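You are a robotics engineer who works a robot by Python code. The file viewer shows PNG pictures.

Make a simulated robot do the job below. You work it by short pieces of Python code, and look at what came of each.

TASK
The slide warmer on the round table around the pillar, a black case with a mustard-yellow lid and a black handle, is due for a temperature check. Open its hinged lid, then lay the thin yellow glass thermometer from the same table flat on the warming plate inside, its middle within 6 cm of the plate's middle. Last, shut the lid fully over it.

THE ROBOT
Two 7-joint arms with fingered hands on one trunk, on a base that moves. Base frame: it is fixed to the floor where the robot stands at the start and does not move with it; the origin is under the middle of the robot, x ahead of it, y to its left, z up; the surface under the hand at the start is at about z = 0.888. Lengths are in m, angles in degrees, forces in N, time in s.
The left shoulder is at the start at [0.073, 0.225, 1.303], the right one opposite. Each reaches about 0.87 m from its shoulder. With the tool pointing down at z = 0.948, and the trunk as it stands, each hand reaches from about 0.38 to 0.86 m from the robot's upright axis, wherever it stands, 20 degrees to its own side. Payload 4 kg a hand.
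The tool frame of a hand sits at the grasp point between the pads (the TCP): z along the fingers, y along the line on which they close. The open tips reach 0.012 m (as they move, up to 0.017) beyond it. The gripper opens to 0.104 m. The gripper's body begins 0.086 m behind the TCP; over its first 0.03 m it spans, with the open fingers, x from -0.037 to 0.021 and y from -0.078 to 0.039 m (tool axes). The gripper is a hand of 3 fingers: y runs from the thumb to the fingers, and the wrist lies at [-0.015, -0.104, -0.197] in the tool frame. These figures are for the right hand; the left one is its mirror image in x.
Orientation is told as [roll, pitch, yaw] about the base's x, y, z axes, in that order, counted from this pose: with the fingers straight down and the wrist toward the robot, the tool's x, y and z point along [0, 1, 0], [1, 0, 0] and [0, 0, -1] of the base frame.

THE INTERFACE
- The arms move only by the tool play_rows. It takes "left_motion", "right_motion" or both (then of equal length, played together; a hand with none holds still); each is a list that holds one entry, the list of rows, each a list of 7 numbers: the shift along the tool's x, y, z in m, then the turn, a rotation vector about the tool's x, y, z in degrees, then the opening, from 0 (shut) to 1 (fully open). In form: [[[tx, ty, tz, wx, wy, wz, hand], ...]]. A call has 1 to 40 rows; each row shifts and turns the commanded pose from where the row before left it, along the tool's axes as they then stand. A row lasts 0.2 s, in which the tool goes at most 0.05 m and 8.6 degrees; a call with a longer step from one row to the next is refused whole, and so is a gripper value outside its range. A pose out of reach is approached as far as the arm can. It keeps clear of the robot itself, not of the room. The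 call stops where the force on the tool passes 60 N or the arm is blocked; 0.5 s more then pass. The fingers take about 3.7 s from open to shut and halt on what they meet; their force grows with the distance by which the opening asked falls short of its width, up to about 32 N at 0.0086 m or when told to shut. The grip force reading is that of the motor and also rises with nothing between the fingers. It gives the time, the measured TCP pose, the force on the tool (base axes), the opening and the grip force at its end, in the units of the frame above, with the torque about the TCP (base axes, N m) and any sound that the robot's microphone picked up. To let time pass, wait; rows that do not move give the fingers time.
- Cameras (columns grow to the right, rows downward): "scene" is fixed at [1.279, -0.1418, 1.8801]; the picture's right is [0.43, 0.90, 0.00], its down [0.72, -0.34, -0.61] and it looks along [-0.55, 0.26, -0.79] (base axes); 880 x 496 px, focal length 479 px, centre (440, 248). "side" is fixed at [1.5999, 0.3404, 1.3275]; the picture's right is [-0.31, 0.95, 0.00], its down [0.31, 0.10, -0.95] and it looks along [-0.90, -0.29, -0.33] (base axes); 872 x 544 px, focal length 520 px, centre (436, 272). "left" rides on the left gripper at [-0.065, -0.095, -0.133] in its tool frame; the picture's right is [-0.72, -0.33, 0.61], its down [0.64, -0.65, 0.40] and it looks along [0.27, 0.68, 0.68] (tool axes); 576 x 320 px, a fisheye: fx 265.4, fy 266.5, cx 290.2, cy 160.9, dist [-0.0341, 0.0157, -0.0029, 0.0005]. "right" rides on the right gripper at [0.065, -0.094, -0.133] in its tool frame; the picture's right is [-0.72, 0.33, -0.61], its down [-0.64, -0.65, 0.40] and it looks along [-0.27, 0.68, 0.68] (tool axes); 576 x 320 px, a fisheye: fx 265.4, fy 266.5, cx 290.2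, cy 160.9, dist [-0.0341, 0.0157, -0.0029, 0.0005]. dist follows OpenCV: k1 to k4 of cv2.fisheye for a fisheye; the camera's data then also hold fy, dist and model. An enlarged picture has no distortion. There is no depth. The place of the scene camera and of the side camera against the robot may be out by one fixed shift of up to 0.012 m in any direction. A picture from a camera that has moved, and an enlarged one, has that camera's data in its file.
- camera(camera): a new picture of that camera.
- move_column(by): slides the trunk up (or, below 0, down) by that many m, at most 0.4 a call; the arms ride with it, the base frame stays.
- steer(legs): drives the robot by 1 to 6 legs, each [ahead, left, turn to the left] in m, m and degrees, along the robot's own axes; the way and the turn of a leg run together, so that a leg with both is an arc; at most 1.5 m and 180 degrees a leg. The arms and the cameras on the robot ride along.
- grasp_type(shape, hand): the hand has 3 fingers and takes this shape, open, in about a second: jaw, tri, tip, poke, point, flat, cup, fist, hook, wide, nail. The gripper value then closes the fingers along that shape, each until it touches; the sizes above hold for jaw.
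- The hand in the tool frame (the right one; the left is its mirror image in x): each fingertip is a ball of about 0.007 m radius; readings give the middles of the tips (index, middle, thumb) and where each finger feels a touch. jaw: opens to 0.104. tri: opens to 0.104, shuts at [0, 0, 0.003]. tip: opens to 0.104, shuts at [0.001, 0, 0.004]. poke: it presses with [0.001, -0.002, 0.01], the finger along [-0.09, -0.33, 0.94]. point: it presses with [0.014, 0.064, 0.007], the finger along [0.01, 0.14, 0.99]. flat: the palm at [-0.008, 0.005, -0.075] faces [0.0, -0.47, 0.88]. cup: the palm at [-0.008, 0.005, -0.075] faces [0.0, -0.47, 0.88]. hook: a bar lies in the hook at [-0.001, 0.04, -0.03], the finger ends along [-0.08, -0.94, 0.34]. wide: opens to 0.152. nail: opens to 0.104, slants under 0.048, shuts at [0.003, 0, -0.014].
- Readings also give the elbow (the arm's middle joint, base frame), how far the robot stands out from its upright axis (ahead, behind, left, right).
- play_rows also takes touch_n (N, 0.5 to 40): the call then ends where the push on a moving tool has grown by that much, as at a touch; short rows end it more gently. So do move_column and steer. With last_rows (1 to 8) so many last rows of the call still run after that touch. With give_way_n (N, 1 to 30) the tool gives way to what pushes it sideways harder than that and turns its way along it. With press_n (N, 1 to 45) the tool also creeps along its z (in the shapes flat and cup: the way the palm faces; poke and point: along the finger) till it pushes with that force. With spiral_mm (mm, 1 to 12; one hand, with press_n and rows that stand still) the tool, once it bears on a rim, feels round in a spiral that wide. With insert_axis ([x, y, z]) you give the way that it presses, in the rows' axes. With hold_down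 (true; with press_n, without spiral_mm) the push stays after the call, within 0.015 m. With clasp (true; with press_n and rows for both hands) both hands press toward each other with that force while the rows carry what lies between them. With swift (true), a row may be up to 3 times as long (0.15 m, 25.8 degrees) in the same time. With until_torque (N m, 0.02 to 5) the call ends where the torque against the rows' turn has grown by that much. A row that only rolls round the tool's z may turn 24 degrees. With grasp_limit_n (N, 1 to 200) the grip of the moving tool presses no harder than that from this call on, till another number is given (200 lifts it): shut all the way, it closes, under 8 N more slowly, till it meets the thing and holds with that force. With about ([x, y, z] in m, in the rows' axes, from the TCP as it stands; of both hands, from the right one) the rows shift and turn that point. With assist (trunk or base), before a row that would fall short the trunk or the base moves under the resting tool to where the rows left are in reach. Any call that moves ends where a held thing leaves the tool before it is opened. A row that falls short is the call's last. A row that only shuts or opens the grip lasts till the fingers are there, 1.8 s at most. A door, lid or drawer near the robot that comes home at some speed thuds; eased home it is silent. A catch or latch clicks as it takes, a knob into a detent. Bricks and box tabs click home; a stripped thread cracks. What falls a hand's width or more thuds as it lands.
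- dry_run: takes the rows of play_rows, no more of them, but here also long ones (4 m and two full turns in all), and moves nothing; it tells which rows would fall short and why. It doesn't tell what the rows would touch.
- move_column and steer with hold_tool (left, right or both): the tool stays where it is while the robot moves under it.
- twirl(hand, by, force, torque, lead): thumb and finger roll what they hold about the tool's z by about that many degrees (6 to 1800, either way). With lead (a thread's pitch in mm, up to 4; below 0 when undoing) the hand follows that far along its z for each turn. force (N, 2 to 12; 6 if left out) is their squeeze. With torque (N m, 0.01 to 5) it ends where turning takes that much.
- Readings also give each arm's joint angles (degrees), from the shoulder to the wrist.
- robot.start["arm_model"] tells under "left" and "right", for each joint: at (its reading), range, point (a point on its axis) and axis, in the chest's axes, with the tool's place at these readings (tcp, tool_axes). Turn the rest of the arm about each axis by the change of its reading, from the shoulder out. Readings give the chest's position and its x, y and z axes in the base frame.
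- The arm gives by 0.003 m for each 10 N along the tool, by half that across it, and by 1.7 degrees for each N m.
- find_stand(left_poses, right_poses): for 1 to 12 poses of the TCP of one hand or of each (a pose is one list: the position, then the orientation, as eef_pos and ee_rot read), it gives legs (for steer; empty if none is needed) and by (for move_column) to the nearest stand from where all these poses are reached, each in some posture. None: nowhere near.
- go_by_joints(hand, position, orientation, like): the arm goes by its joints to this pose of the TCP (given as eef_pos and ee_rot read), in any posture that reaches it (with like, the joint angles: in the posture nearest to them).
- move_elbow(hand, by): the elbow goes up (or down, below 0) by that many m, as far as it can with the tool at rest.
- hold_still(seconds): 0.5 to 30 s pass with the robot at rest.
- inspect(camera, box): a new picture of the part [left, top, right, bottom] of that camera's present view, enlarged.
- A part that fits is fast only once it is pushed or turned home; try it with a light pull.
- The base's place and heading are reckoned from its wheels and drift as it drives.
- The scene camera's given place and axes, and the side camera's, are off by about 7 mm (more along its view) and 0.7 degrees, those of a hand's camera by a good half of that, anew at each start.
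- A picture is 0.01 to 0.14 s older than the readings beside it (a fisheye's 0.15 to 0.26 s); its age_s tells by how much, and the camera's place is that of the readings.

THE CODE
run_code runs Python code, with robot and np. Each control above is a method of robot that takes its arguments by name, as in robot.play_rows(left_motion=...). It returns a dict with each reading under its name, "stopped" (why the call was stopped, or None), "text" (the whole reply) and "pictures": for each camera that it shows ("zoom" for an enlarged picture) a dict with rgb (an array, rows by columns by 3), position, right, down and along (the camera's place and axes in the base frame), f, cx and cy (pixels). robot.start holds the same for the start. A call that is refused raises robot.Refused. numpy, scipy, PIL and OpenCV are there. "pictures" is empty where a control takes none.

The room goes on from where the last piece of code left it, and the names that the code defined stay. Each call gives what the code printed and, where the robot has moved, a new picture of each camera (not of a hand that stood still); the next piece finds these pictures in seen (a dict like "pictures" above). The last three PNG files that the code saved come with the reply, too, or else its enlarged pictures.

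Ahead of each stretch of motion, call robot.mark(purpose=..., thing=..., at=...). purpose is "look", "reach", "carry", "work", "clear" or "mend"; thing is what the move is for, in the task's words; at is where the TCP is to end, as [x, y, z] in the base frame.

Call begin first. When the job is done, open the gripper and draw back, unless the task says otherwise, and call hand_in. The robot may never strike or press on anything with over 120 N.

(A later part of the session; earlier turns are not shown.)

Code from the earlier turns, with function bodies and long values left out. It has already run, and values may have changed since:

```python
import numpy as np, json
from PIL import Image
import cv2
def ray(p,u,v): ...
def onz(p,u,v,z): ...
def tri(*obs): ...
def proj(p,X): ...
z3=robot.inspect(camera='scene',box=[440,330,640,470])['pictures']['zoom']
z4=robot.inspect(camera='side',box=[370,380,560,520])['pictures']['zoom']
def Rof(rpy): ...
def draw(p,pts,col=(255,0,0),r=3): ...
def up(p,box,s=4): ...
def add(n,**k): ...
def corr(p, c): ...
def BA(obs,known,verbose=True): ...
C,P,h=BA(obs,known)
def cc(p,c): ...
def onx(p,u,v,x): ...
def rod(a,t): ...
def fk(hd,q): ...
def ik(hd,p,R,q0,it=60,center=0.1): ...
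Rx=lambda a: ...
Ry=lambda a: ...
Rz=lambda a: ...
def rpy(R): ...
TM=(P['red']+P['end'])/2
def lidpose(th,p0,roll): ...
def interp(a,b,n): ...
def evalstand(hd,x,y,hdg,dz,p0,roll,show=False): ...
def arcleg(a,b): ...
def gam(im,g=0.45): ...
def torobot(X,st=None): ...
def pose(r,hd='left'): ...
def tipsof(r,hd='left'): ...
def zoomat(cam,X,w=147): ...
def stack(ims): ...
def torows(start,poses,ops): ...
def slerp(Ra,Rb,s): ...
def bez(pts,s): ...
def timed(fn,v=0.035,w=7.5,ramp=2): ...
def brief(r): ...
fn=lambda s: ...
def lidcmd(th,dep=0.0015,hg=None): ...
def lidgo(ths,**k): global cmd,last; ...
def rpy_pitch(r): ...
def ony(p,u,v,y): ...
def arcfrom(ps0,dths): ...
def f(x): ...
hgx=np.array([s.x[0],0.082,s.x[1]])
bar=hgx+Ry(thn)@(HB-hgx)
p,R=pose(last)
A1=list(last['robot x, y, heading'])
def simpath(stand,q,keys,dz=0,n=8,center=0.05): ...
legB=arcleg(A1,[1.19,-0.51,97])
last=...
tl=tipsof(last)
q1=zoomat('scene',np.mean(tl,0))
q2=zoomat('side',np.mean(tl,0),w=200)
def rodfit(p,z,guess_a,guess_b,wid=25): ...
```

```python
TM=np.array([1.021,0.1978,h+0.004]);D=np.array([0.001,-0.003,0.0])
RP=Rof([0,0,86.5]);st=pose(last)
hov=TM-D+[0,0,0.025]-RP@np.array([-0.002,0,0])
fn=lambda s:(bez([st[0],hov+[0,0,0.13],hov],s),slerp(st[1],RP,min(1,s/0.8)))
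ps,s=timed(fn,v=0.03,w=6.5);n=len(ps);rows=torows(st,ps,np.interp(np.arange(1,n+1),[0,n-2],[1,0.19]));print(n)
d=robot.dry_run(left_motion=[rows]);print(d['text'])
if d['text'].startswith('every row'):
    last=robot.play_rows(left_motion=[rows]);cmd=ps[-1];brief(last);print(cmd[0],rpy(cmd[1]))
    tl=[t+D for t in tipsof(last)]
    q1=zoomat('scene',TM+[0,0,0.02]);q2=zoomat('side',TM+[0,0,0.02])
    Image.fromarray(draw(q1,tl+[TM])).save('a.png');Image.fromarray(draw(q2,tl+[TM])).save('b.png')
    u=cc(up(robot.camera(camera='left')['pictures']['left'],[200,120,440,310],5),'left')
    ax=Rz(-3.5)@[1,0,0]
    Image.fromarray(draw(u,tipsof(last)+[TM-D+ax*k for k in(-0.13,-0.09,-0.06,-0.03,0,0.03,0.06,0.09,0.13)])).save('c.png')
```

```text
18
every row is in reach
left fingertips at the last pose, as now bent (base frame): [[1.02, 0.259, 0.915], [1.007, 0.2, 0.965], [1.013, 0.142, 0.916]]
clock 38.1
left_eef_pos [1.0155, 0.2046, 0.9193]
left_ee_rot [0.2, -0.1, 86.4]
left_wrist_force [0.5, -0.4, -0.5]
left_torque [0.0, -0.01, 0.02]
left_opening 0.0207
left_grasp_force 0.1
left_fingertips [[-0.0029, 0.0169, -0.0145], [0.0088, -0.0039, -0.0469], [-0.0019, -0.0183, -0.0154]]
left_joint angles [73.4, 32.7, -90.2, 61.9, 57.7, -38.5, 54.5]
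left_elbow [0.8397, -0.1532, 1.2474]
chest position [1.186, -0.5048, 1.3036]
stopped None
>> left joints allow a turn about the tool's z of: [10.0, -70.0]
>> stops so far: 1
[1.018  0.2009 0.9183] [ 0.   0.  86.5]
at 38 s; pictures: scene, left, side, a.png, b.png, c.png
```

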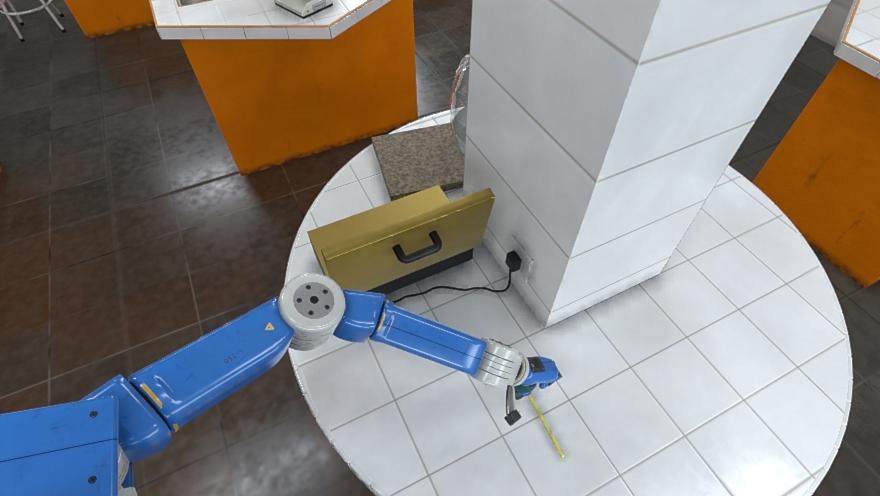

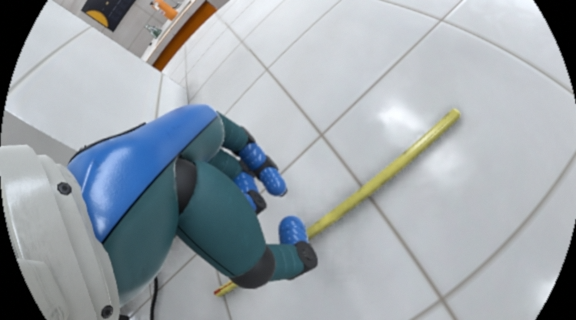

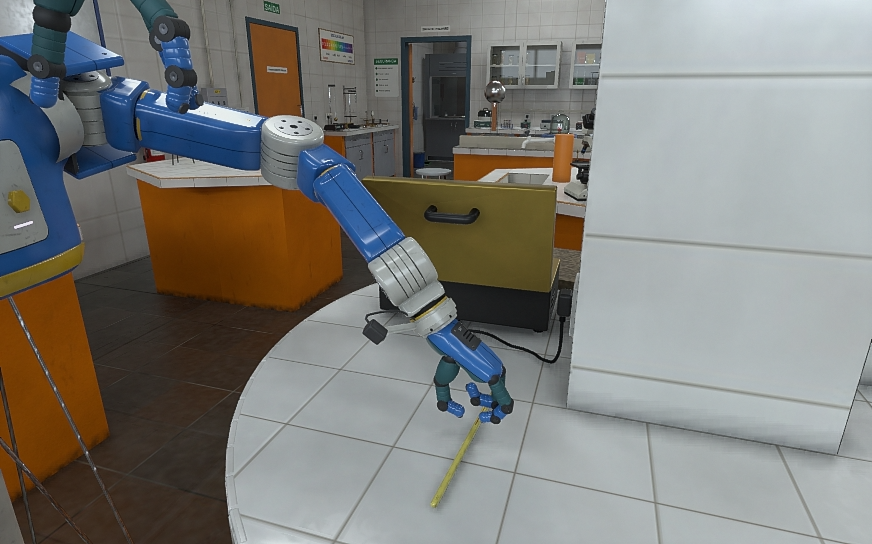

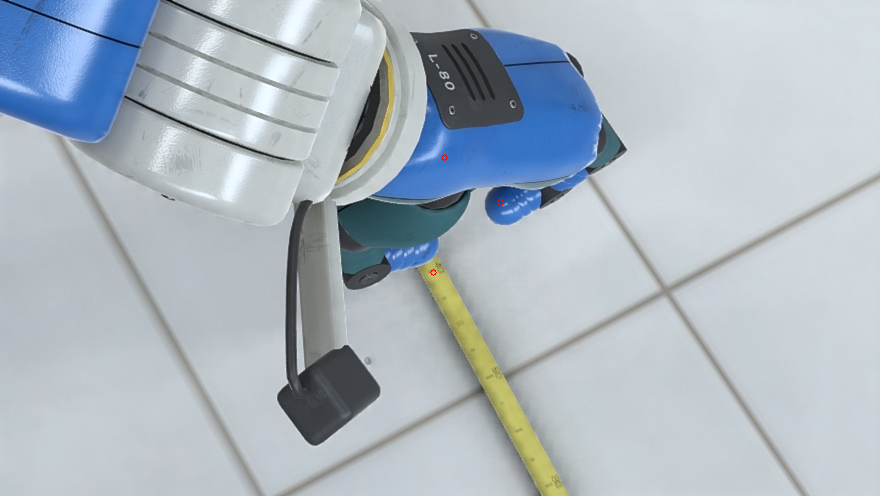

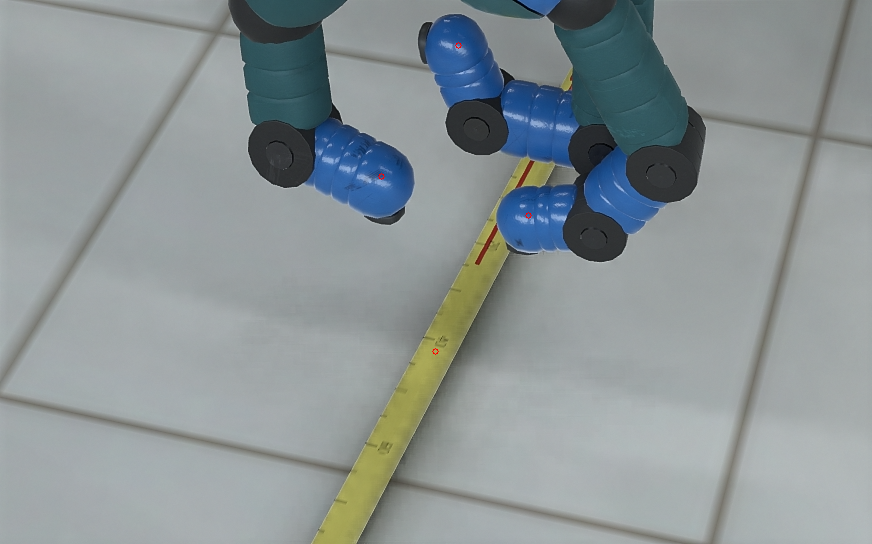

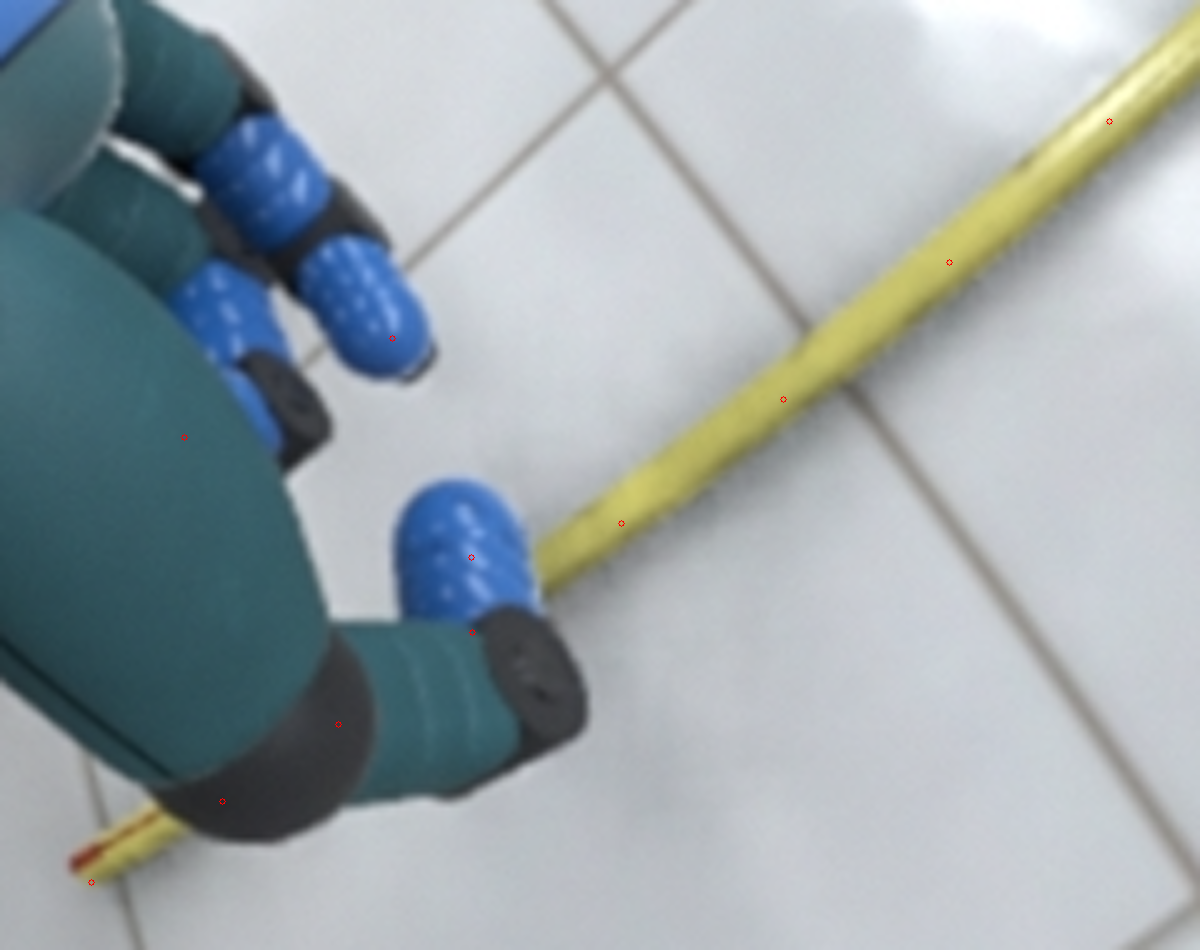

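```python
ti,e1=tri((q1,506,205),(q2,529,217));tt,e2=tri((q1,420,246),(q2,379,178));print(ti,e1,ti-tl[0],tt,e2,tt-tl[2])
mid=(ti+tt)/2;print('mid',mid,'needed (tool axes)',RP.T@(TM-mid))
uu=cc(up(robot.camera(camera='left')['pictures']['left'],[190,80,490,320],4),'left')
rf=rodfit(uu,h+0.004,TM-D-ax*0.13,TM-D+ax*0.13,wid=45);print(rf)
m2=np.mean([tipsof(last)[0],tipsof(last)[2]],0);print('hand cam needed',RP.T@(np.r_[rf[2],h+0.004]-m2))
```

```text
[1.0228 0.219  0.935 ] [0.0, 0.0] [0.0023 0.0008 0.0012] [1.0225 0.184  0.9376] [0.0002, 0.0002] [0.0052 0.0008 0.0029]
mid [1.0227 0.2015 0.9363] needed (tool axes) [ 0.0015 -0.0038  0.043 ]
(array([0.8846, 0.2131]), array([1.1472, 0.1928]), array([1.0159, 0.203 ]), np.float64(-4.427015565318734), np.float64(0.2633716587797121), np.float64(0.009516925003360679))
hand cam needed [ 0.0019 -0.0009  0.0409]
at 38 s; pictures: none, as the robot has not moved
```

```python
dv=np.array([0.0016,-0.003,0.034])
rows=[[float(dv[0]*a),float(dv[1]*a),float(dv[2]*b),0,0,0,0.19] for a,b in zip([0.4,0.4,0.2,0],[0.25,0.35,0.27,0.13])]
last=robot.play_rows(left_motion=[rows]);print(last['left_eef_pos'],last['left_wrist_force'],last['stopped'])
last=robot.play_rows(left_motion=[[[0,0,0,0,0,0,0.19]]*3],press_n=3);brief(last)
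q2=zoomat('side',TM+[0,0,0.02])
```

```text
[1.0144, 0.2006, 0.8842] [0.4, -0.4, 0.2] None
clock 40.1
left_eef_pos [1.015, 0.1987, 0.881]
left_ee_rot [0.1, -0.1, 86.3]
left_wrist_force [-0.3, 0.5, -1.0]
left_torque [-0.02, -0.01, 0.02]
left_opening 0.0207
left_grasp_force 0.1
left_fingertips [[-0.0029, 0.0169, -0.0145], [0.0088, -0.0039, -0.0469], [-0.0019, -0.0183, -0.0154]]
left_joint angles [70.5, 29.9, -91.9, 57.8, 55.5, -34.9, 55.9]
left_elbow [0.8508, -0.1566, 1.2286]
chest position [1.186, -0.5048, 1.304]
stopped None
>> left_mean force: [0.08, -0.29, -0.03]
>> right_mean force: [0.07, 0.3, -0.34]
>> left joints allow a turn about the tool's z of: [10.0, -60.0]
>> stops so far: 1
at 40 s; pictures: scene, left, side, 088_zoom.png
```

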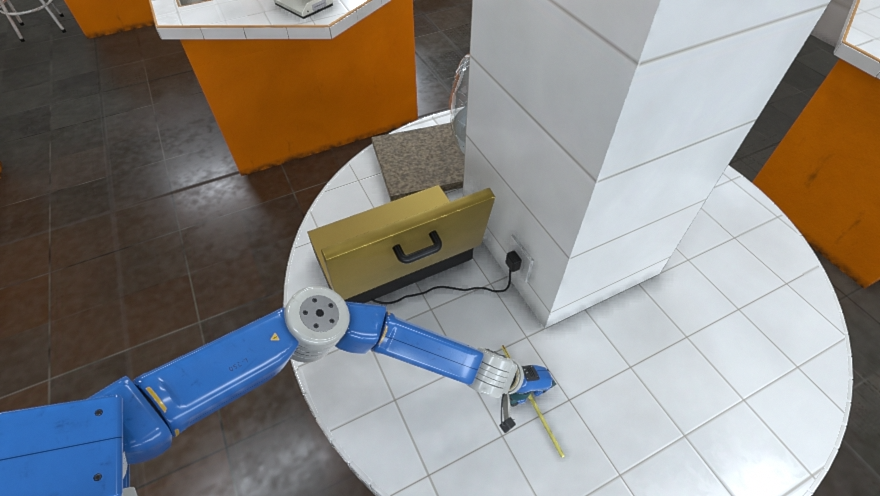

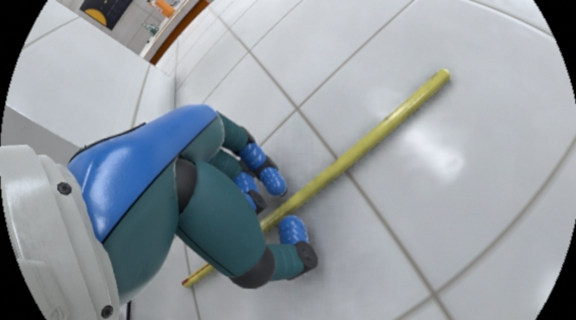

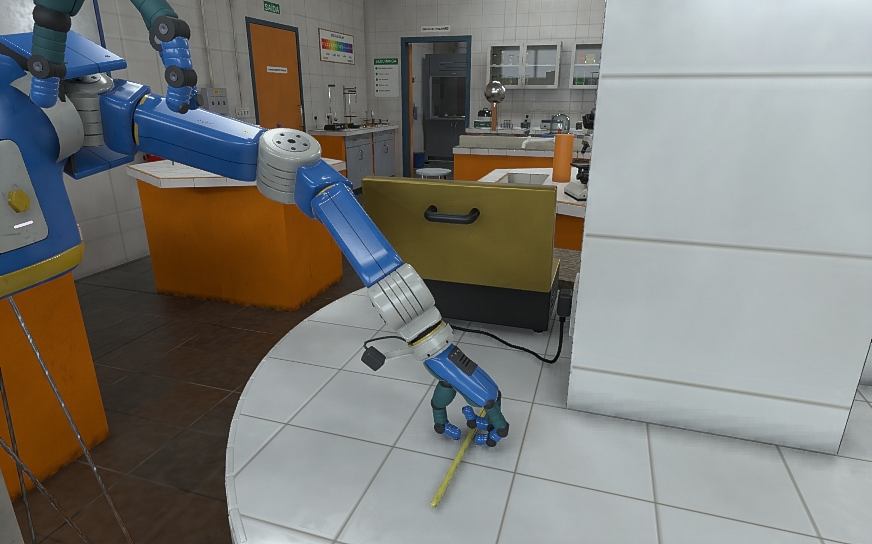

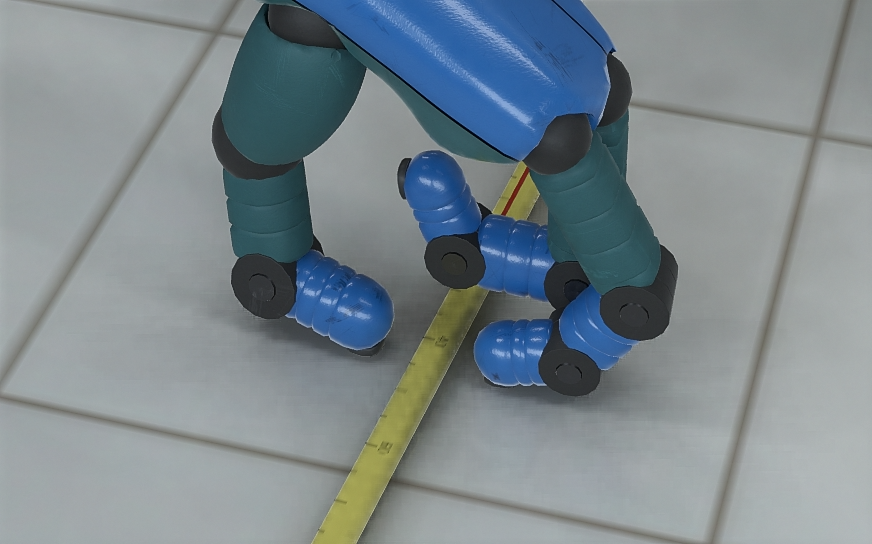

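```python
last=robot.play_rows(left_motion=[[[0,0,0,0,0,0,0.19]]*4],press_n=3);print(last['left_eef_pos'],last['left_wrist_force'],last.get('left_mean force'),last.get('left_touch'))
if last.get('left_touch') or last['left_wrist_force'][2]>1.5:
    last=robot.play_rows(left_motion=[[[0,0,0,0,0,0,0.0]]*3],press_n=3,grasp_limit_n=5)
brief(last)
q2=zoomat('side',TM+[0,0,0.02])
```

```text
[1.0144, 0.2004, 0.8825] [-0.2, 0.6, 5.3] [0.16, 0.62, 3.28] [[-0.0053, 0.0126, -0.0068], None, [-0.0032, -0.019, -0.0075]]
clock 43.3
left_eef_pos [1.0142, 0.1994, 0.882]
left_ee_rot [0.1, -0.2, 86.5]
left_wrist_force [0.5, 1.3, 3.1]
left_torque [-0.01, -0.05, 0.01]
left_opening 0.0052
left_grasp_force 5.0
left_fingertips [[-0.0041, 0.0076, -0.0139], [0.0087, -0.004, -0.0558], [-0.0029, -0.0116, -0.0154]]
left_joint angles [70.4, 29.7, -91.7, 57.4, 55.5, -34.8, 55.6]
left_elbow [0.8512, -0.1566, 1.229]
chest position [1.1874, -0.5065, 1.3055]
stopped None
>> left_mean force: [-0.06, 0.52, 2.52]
>> left_touch: [[-0.0035, 0.0057, -0.0101], -, [-0.0023, -0.0056, -0.0138]]
>> right_mean force: [-0.18, -0.07, -0.18]
>> left joints allow a turn about the tool's z of: [10.0, -60.0]
>> stops so far: 1
at 43 s; pictures: scene, left, side, 092_zoom.png
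```

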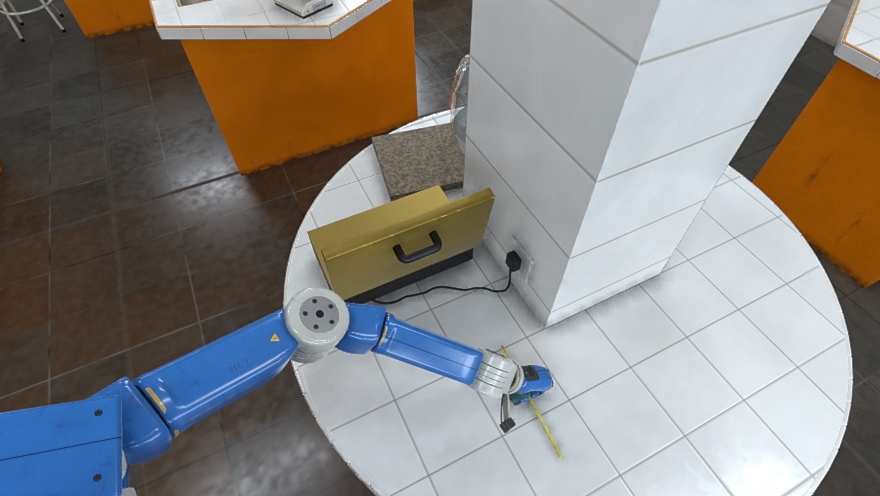

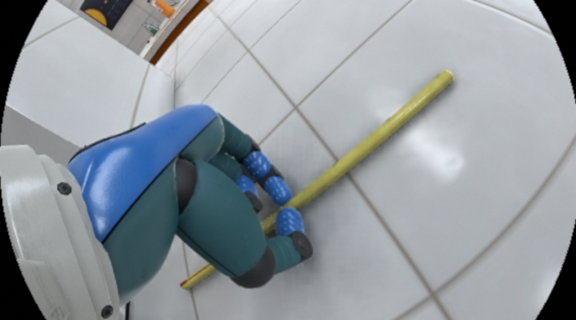

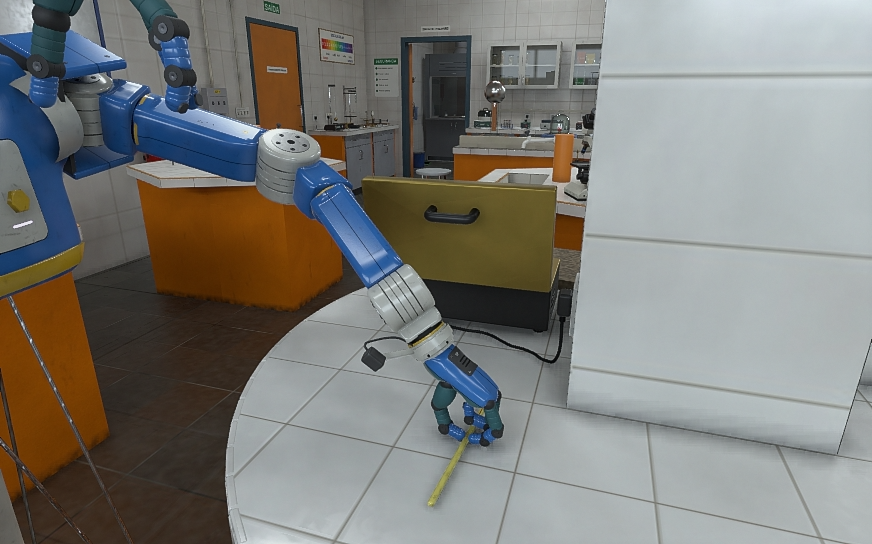

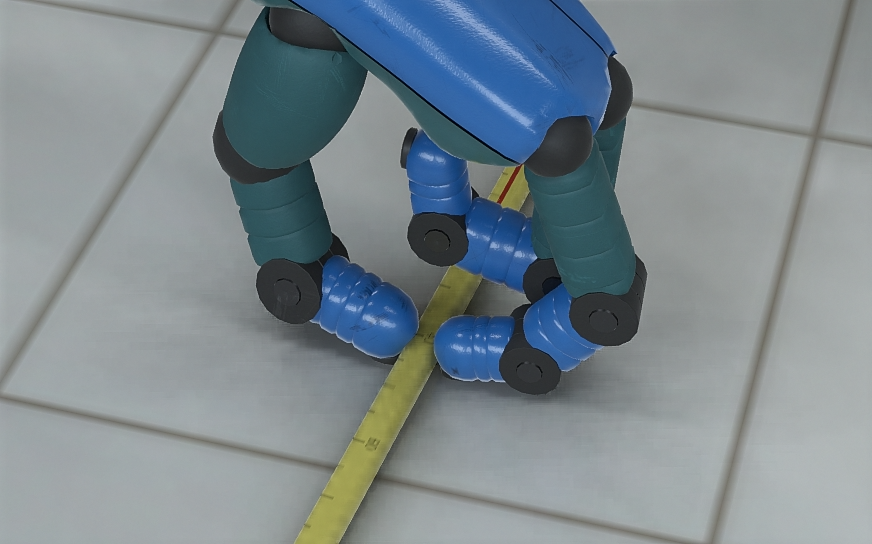

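```python
ZT=last['left_eef_pos'][2]-h
PL=np.array([0.553,0.082,0.9917])
robot.mark(purpose='carry',thing='thin yellow glass thermometer',at=[0.548,0.082,0.985])
last=robot.play_rows(left_motion=[[[0,0,-z,0,0,0,0.0] for z in(0.004,0.008,0.008,0.006)]]);brief(last)
q2=zoomat('side',TM+[0,0,0.035]);q3=zoomat('side',TM+[0,0,0.035],w=280);q1=zoomat('scene',TM+[0,0,0.03],w=260)
```

```text
clock 44.5
left_eef_pos [1.015, 0.1993, 0.9057]
left_ee_rot [0.1, -0.1, 86.5]
left_wrist_force [-0.2, -0.2, -0.1]
left_torque [0.0, 0.0, 0.0]
left_opening 0.0049
left_grasp_force 4.4
left_fingertips [[-0.0041, 0.0076, -0.0139], [0.0086, -0.0035, -0.0573], [-0.0029, -0.0116, -0.0154]]
left_joint angles [72.1, 32.4, -90.7, 61.8, 55.8, -37.5, 56.0]
left_elbow [0.8423, -0.156, 1.2455]
chest position [1.1868, -0.5053, 1.3032]
stopped None
>> left_touch: [[-0.0024, 0.0022, -0.0132], -, [-0.002, -0.0061, -0.0145]]
>> left joints allow a turn about the tool's z of: [10.0, -70.0]
>> stops so far: 1
at 44 s; pictures: scene, left, side, 095_zoom.png, 096_zoom.png, 097_zoom.png
```

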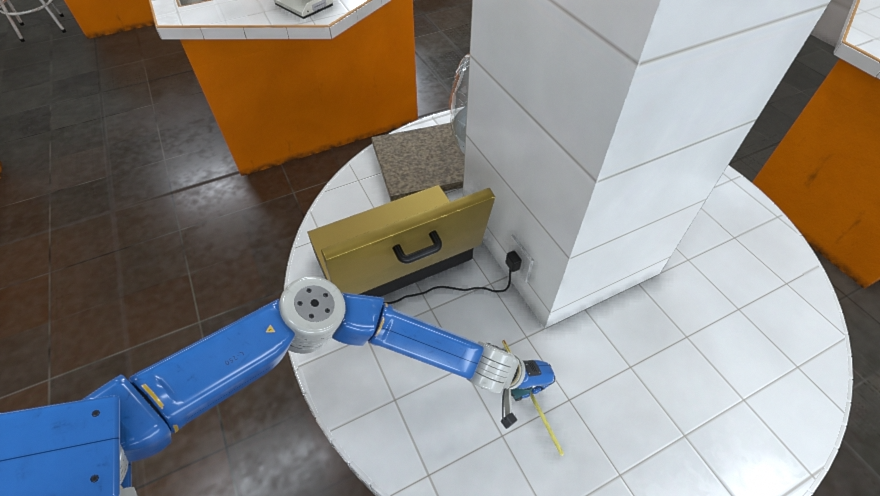

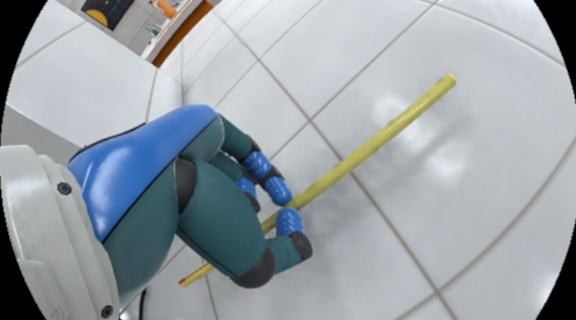

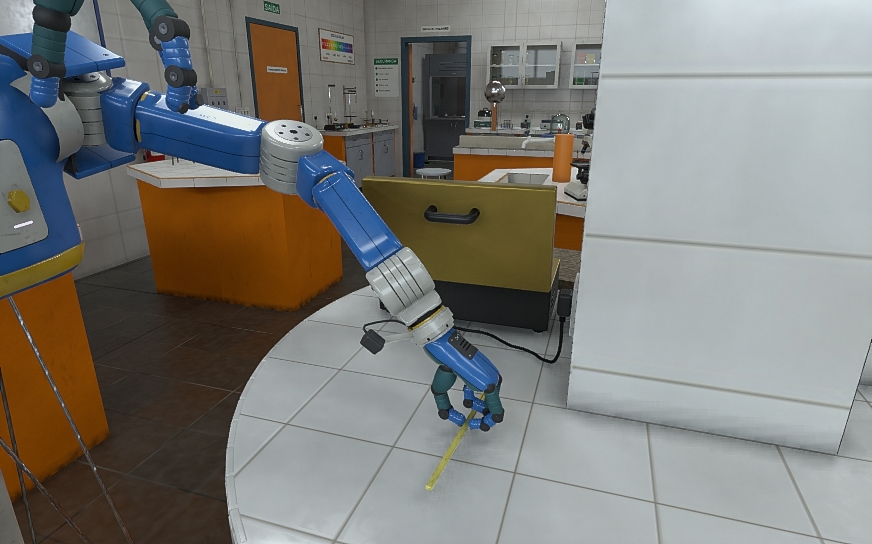

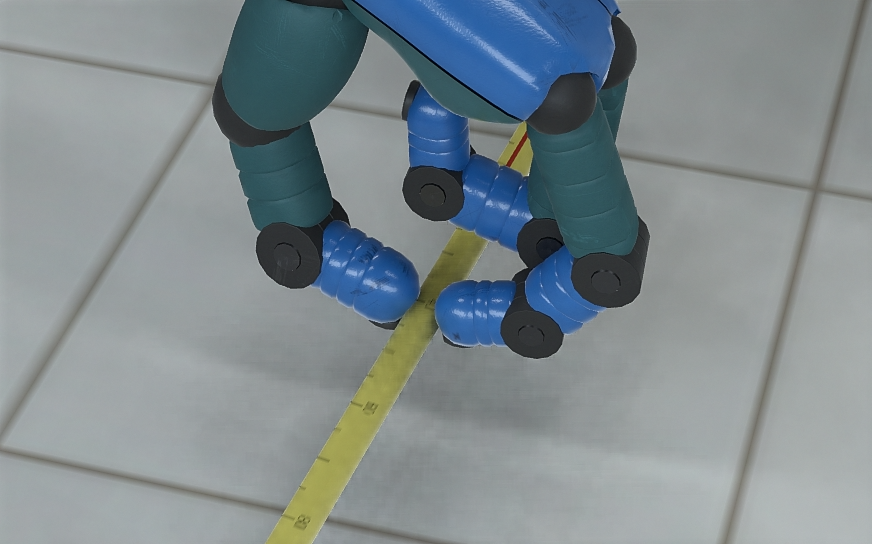

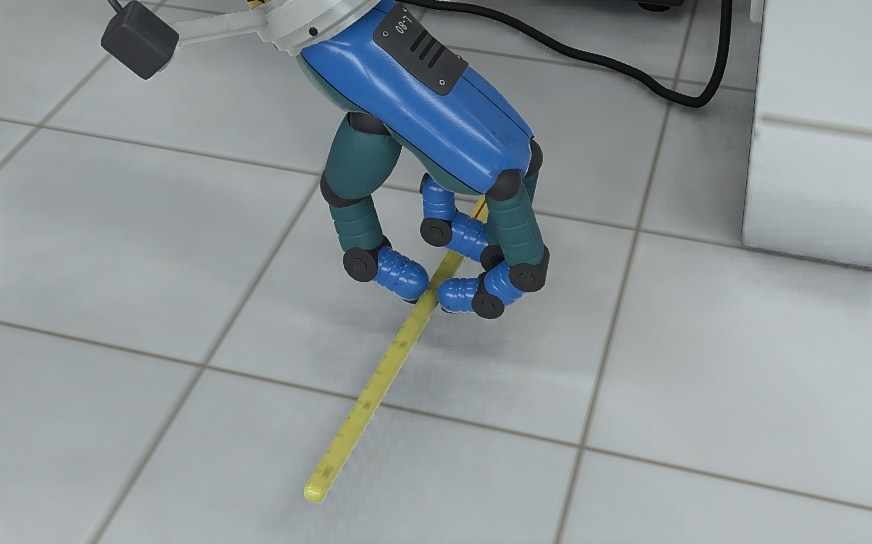

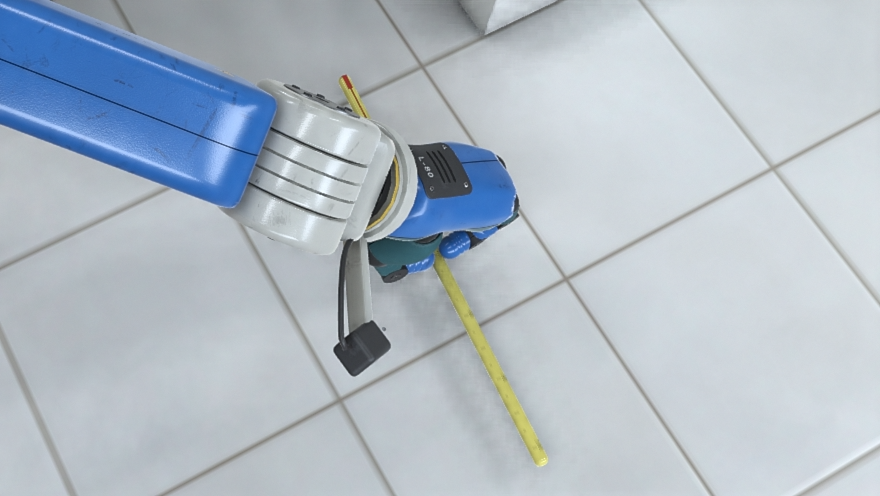

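```python
st=pose(last);tg=np.array([0.95,0.05,1.25]);Rt=Rof([0,0,65])
fn=lambda s:(bez([st[0],st[0]+[0,0,0.15],tg],s),slerp(st[1],Rt,s))
ps,s=timed(fn,v=0.026,w=4,ramp=3);rows=torows(st,ps,0.0);print(len(rows))
d=robot.dry_run(left_motion=[rows]);print(d['text'])
if d['text'].startswith('every row'):
    last=robot.play_rows(left_motion=[rows]);brief(last);print(last['robot x, y, heading'])
```

```text
18
every row is in reach
left fingertips at the last pose, as now bent (base frame): [[0.956, 0.056, 1.263], [0.939, 0.051, 1.306], [0.947, 0.038, 1.265]]
clock 48.7
left_eef_pos [0.9484, 0.0509, 1.2513]
left_ee_rot [-0.2, 0.0, 64.9]
left_wrist_force [0.0, -0.2, -1.0]
left_torque [0.01, 0.03, 0.02]
left_opening 0.0043
left_grasp_force 5.3
left_fingertips [[-0.0044, 0.0065, -0.0139], [0.0085, -0.0034, -0.0568], [-0.0033, -0.012, -0.0149]]
left_joint angles [93.9, 77.9, -76.0, 107.1, 96.2, -57.9, 21.2]
left_elbow [0.6932, -0.2917, 1.423]
chest position [1.1858, -0.5058, 1.3029]
stopped None
>> left_touch: [[-0.002, 0.002, -0.0119], -, [-0.0024, -0.0063, -0.013]]
>> left joints allow a turn about the tool's z of: [150.0, -180.0]
>> stops so far: 1
[1.1869, -0.5113, 96.6]
at 49 s; pictures: scene, left, side
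```

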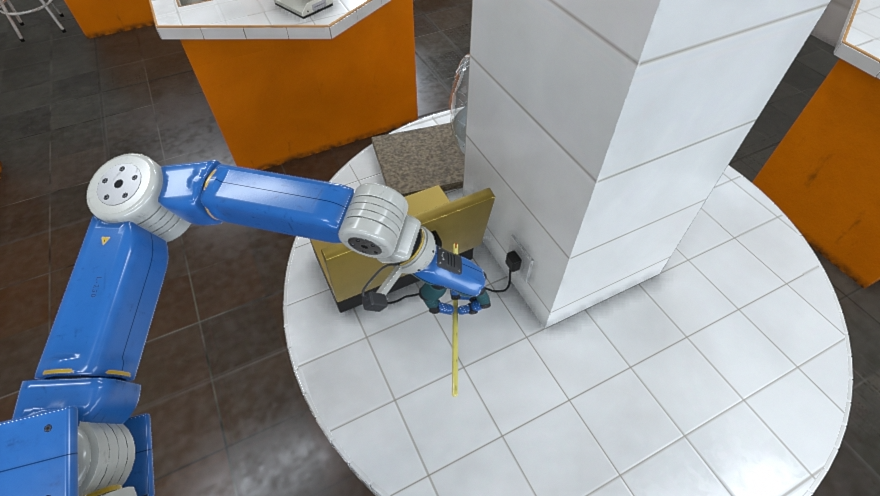

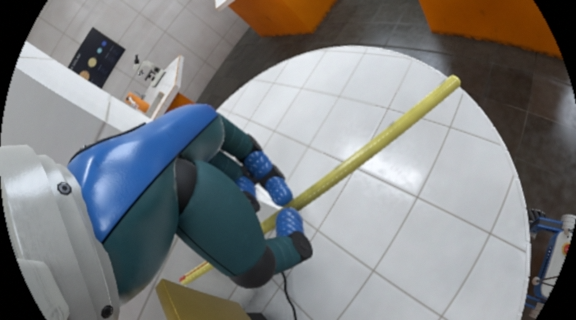

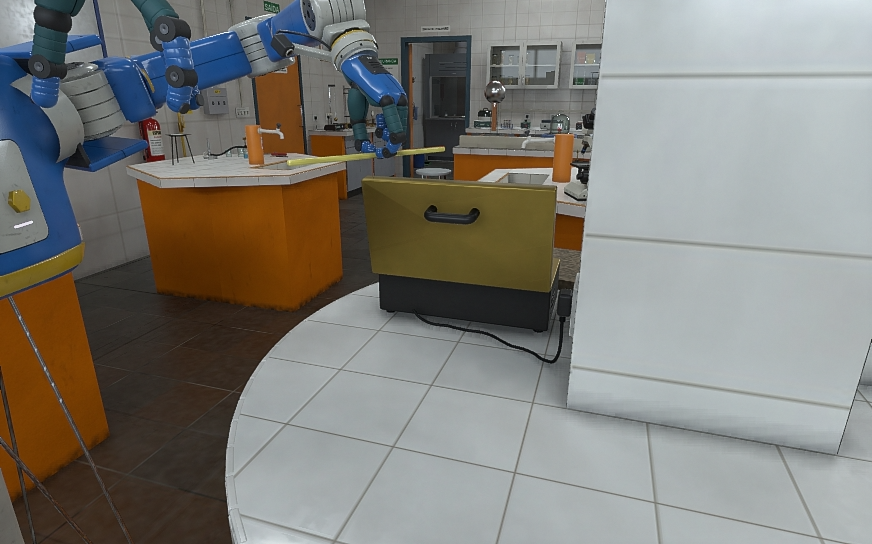

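```python
import os
fs=sorted(f for f in os.listdir('.') if 'left' in f);print(fs[-6:])
ims=[cv2.resize(np.array(Image.open(f).convert('RGB'))[160:260,230:350],None,fx=5,fy=5,interpolation=cv2.INTER_CUBIC) for f in fs if f.endswith('.png')][-3:]
for im in ims:
    for k in range(0,600,50):
        im[::4,k]=(255,0,0)
        if k<500: im[k,::4]=(255,0,0)
Image.fromarray(np.hstack(ims)).save('a.png')
p,R=pose(last)
q2=zoomat('side',p+[0,0,0.02]);q1=zoomat('scene',p+[0,0,0.02])
Image.fromarray(q1['rgb']).save('b.png');Image.fromarray(q2['rgb']).save('c.png')
```

```text
[]
Traceback (most recent call last):
  File "code37", line 9, in <module>
    Image.fromarray(np.hstack(ims)).save('a.png')
                    ~~~~~~~~~^^^^^
ValueError: need at least one array to concatenate
at 49 s; pictures: none, as the robot has not moved
```

```python
p,R=pose(last);plB=seen['left']
q2=zoomat('side',p+[0,0,0.02],w=100);q1=zoomat('scene',p+[0,0,0.02])
```

```text
at 49 s; pictures: 102_zoom.png, 103_zoom.png
```

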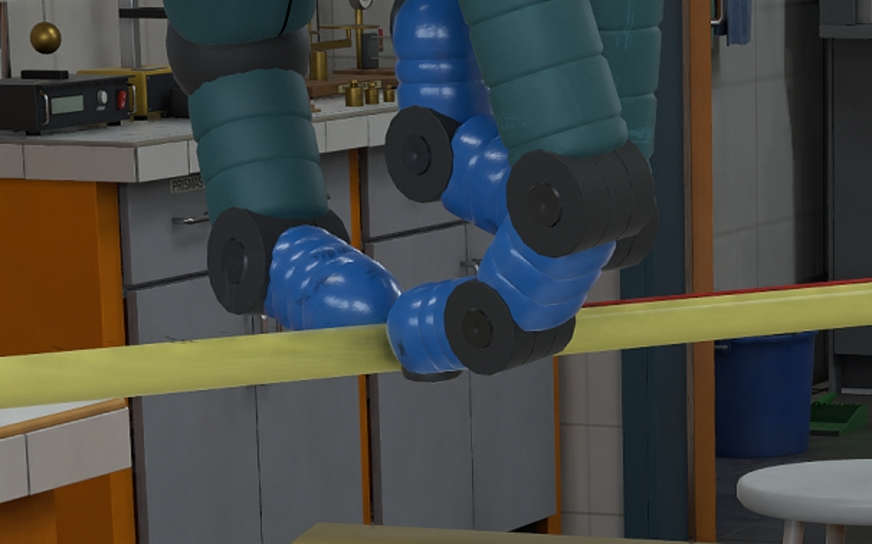

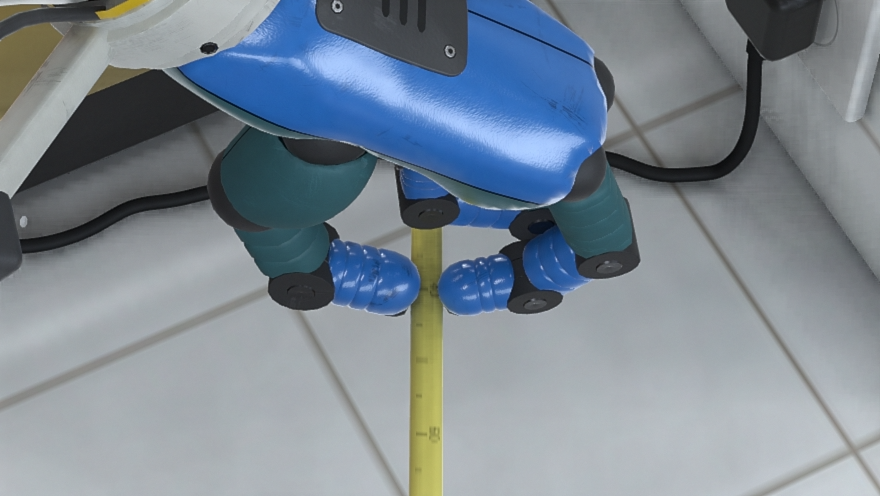

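```python
leg=arcleg(last['robot x, y, heading'],[0.685,-0.505,60]);print(leg)
last=robot.steer(legs=[leg]);brief(last);print(last['robot x, y, heading'])
p,R=pose(last);tl=tipsof(last)
q2=zoomat('side',p+[0,0,0.02],w=200);q1=zoomat('scene',p+[0,0,0.02],w=220);q3=zoomat('side',p+[0,0,0.02],w=100)
Image.fromarray(draw(q1,tl)).save('a.png');Image.fromarray(draw(q2,tl)).save('b.png');Image.fromarray(draw(q3,tl)).save('c.png')
```

```text
[-0.09725497671433761, 0.5012281175754583, -36.599999999999994]
clock 52.2
left_eef_pos [0.8153, 0.0834, 1.2498]
left_ee_rot [-0.2, 0.1, 30.4]
left_wrist_force [0.3, -0.2, 0.0]
left_torque [0.02, -0.02, -0.03]
left_opening 0.0042
left_grasp_force 5.3
left_fingertips [[-0.0044, 0.0065, -0.0139], [0.0085, -0.0034, -0.0568], [-0.0033, -0.012, -0.0149]]
left_joint angles [93.9, 77.9, -76.0, 107.1, 96.2, -57.9, 21.2]
left_elbow [0.4116, -0.0584, 1.4205]
chest position [0.6974, -0.512, 1.3045]
stopped None
>> left_touch: [[-0.0027, 0.0017, -0.0119], -, [-0.0031, -0.0065, -0.0137]]
>> stops so far: 1
[0.6958, -0.516, 62.2]
at 52 s; pictures: scene, right, left, side, a.png, b.png, c.png
```

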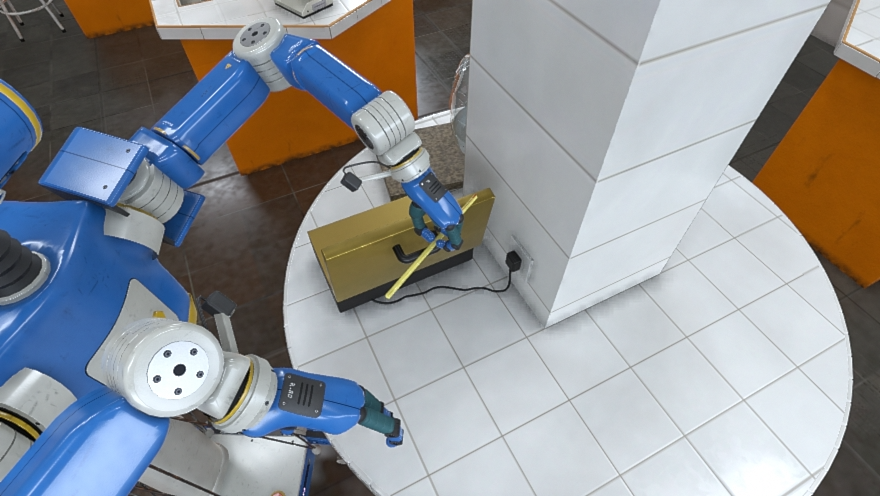

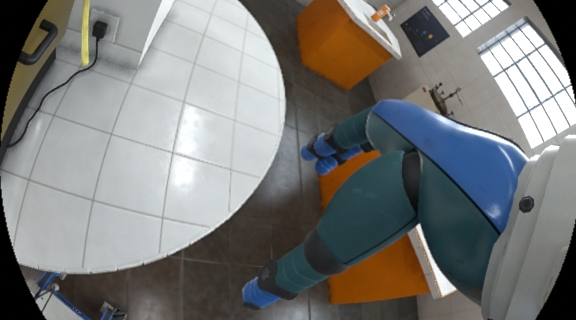

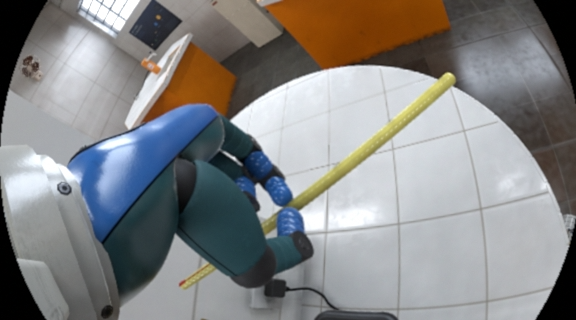

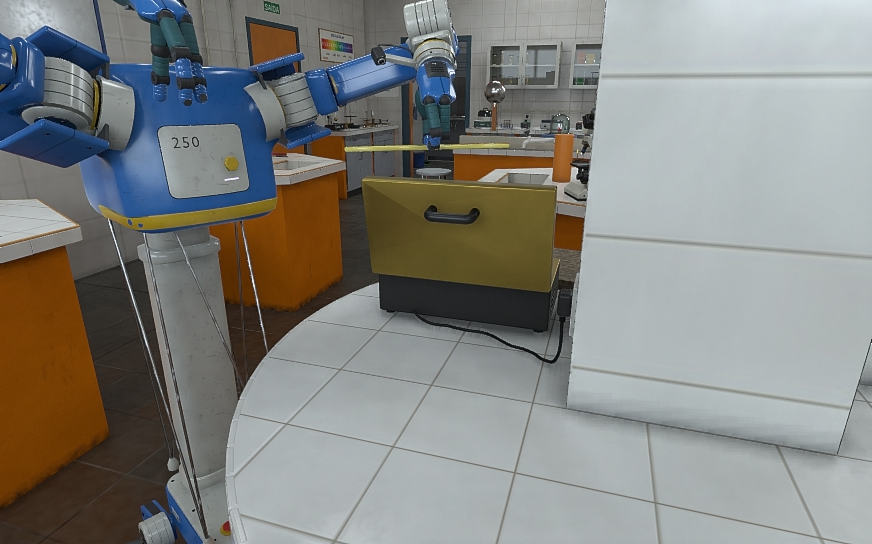

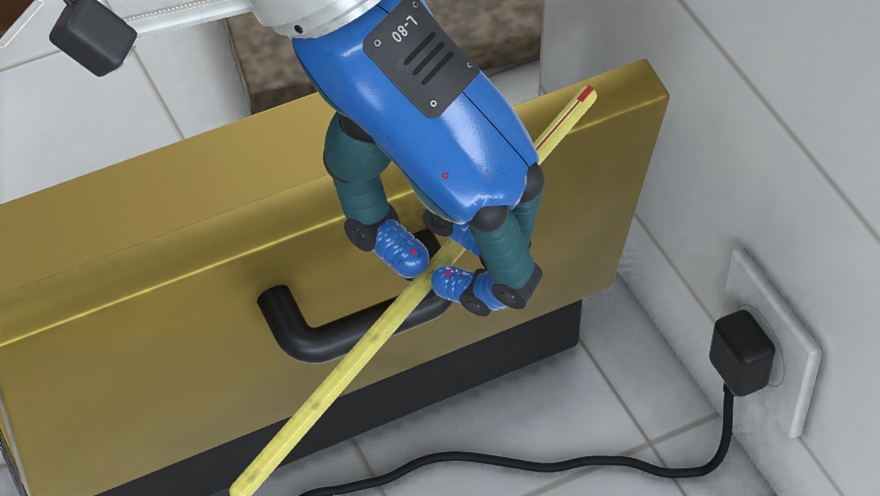

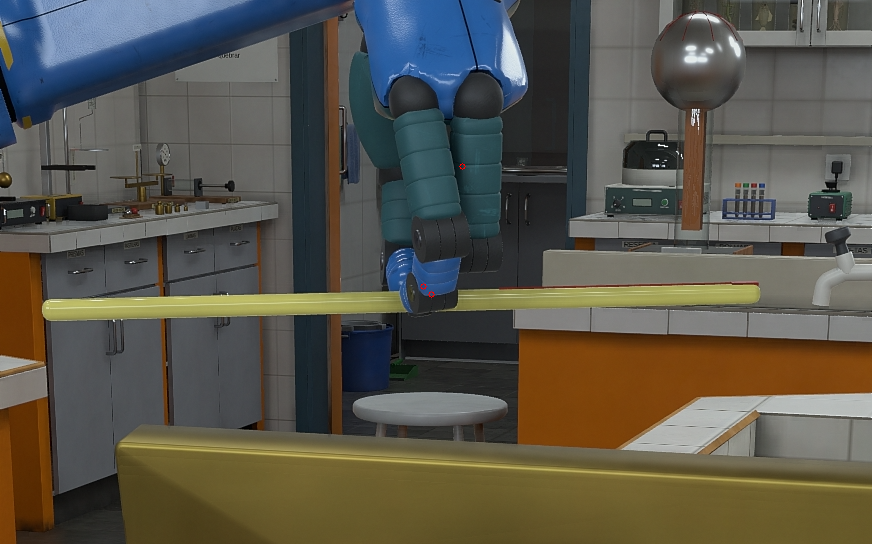

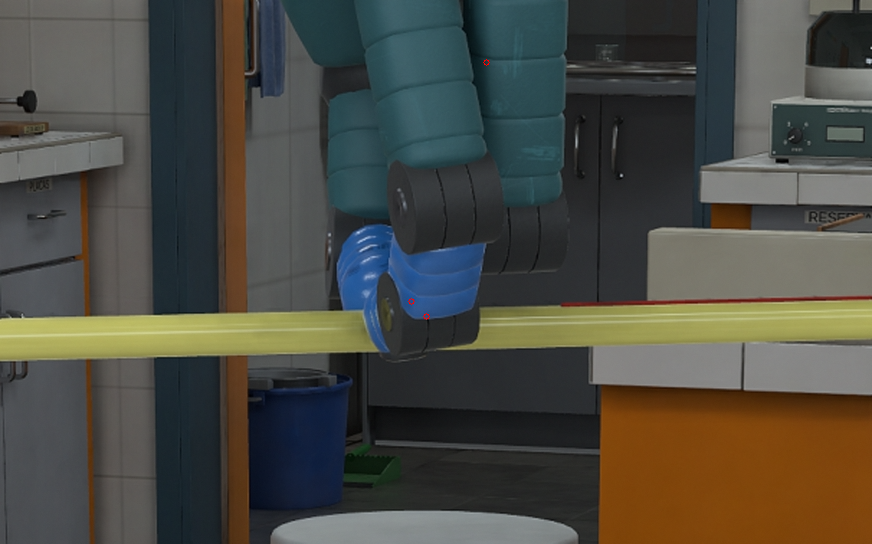

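```python
ea,e1=tri((q1,240,488),(q2,54,310));eb,e2=tri((q1,587,96),(q2,750,294));print(ea,e1,eb,e2,np.linalg.norm(ea-eb))
mid=(ea+eb)/2;dr=(eb-ea)/np.linalg.norm(eb-ea);print('dir in tool',R.T@dr)
rodT=np.array([-0.003,-0.0023,-0.0115]);D=mid-(p+R@rodT);print('drift',D)
yawc=float(np.degrees(np.arctan2((R.T@dr)[1],(R.T@dr)[0])));print('yaw',yawc)
Rt=Rof([0,0,yawc]);print(Rt@R.T@dr)
place=PL+[0,0,0.004]-D-Rt@rodT;hov=place+[0,0,0.02]
st=(p,R)
fn=lambda s:(bez([p,[0.62,p[1],1.27],[hov[0],hov[1],1.25],[hov[0],hov[1],1.13],hov],s),slerp(R,Rt,min(1,s/0.7)))
ps,s=timed(fn,v=0.026,w=4,ramp=3);rows=torows(st,ps,0.0);print(len(rows),[np.round(x[0][[0,2]],3).tolist() for x in ps])
d=robot.dry_run(left_motion=[rows]);print(d['text'])
if d['text'].startswith('every row') and np.linalg.norm(D)<0.02:
    robot.mark(purpose='carry',thing='thin yellow glass thermometer',at=[float(v) for v in place])
    last=robot.play_rows(left_motion=[rows]);brief(last);print(hov)
    q1=zoomat('scene',PL+[0,0,0.02],w=220)
```

```text
[ 0.8808 -0.0354  1.2599] [0.0005, 0.0005] [0.758  0.185  1.2615] [0.0003, 0.0003] 0.2522729303407688
dir in tool [ 0.9997  0.022  -0.0099]
drift [ 0.0046 -0.0049 -0.0006]
yaw 1.2633493983560724
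[-0.      1.      0.0099]
21 [[0.809, 1.25], [0.796, 1.252], [0.778, 1.253], [0.752, 1.255], [0.727, 1.256], [0.702, 1.255], [0.677, 1.254], [0.652, 1.249], [0.628, 1.242], [0.605, 1.23], [0.587, 1.213], [0.573, 1.192], [0.564, 1.168], [0.558, 1.143], [0.554, 1.118], [0.552, 1.093], [0.551, 1.068], [0.551, 1.043], [0.551, 1.024], [0.551, 1.011], [0.551, 1.005]]
every row is in reach
left fingertips at the last pose, as now bent (base frame): [[0.56, 0.084, 1.018], [0.55, 0.097, 1.061], [0.541, 0.085, 1.019]]
clock 57.6
left_eef_pos [0.551, 0.0887, 1.0055]
left_ee_rot [-0.3, -0.1, 1.4]
left_wrist_force [0.1, -0.5, -1.0]
left_torque [0.02, -0.02, -0.05]
left_opening 0.0042
left_grasp_force 4.8
left_fingertips [[-0.0044, 0.0065, -0.0139], [0.0085, -0.0034, -0.0568], [-0.0033, -0.012, -0.0149]]
left_joint angles [61.4, 99.4, -90.7, 100.4, 144.1, -41.0, -80.1]
left_elbow [0.2996, -0.1339, 1.3743]
chest position [0.6977, -0.5121, 1.3029]
stopped None
>> left_touch: [[-0.0022, 0.0015, -0.0118], -, [-0.0024, -0.0059, -0.0129]]
>> left joints allow a turn about the tool's z of: [140.0, -20.0]
>> stops so far: 1
[0.5507 0.0899 1.0048]
at 58 s; pictures: scene, left, side, 111_zoom.png
```

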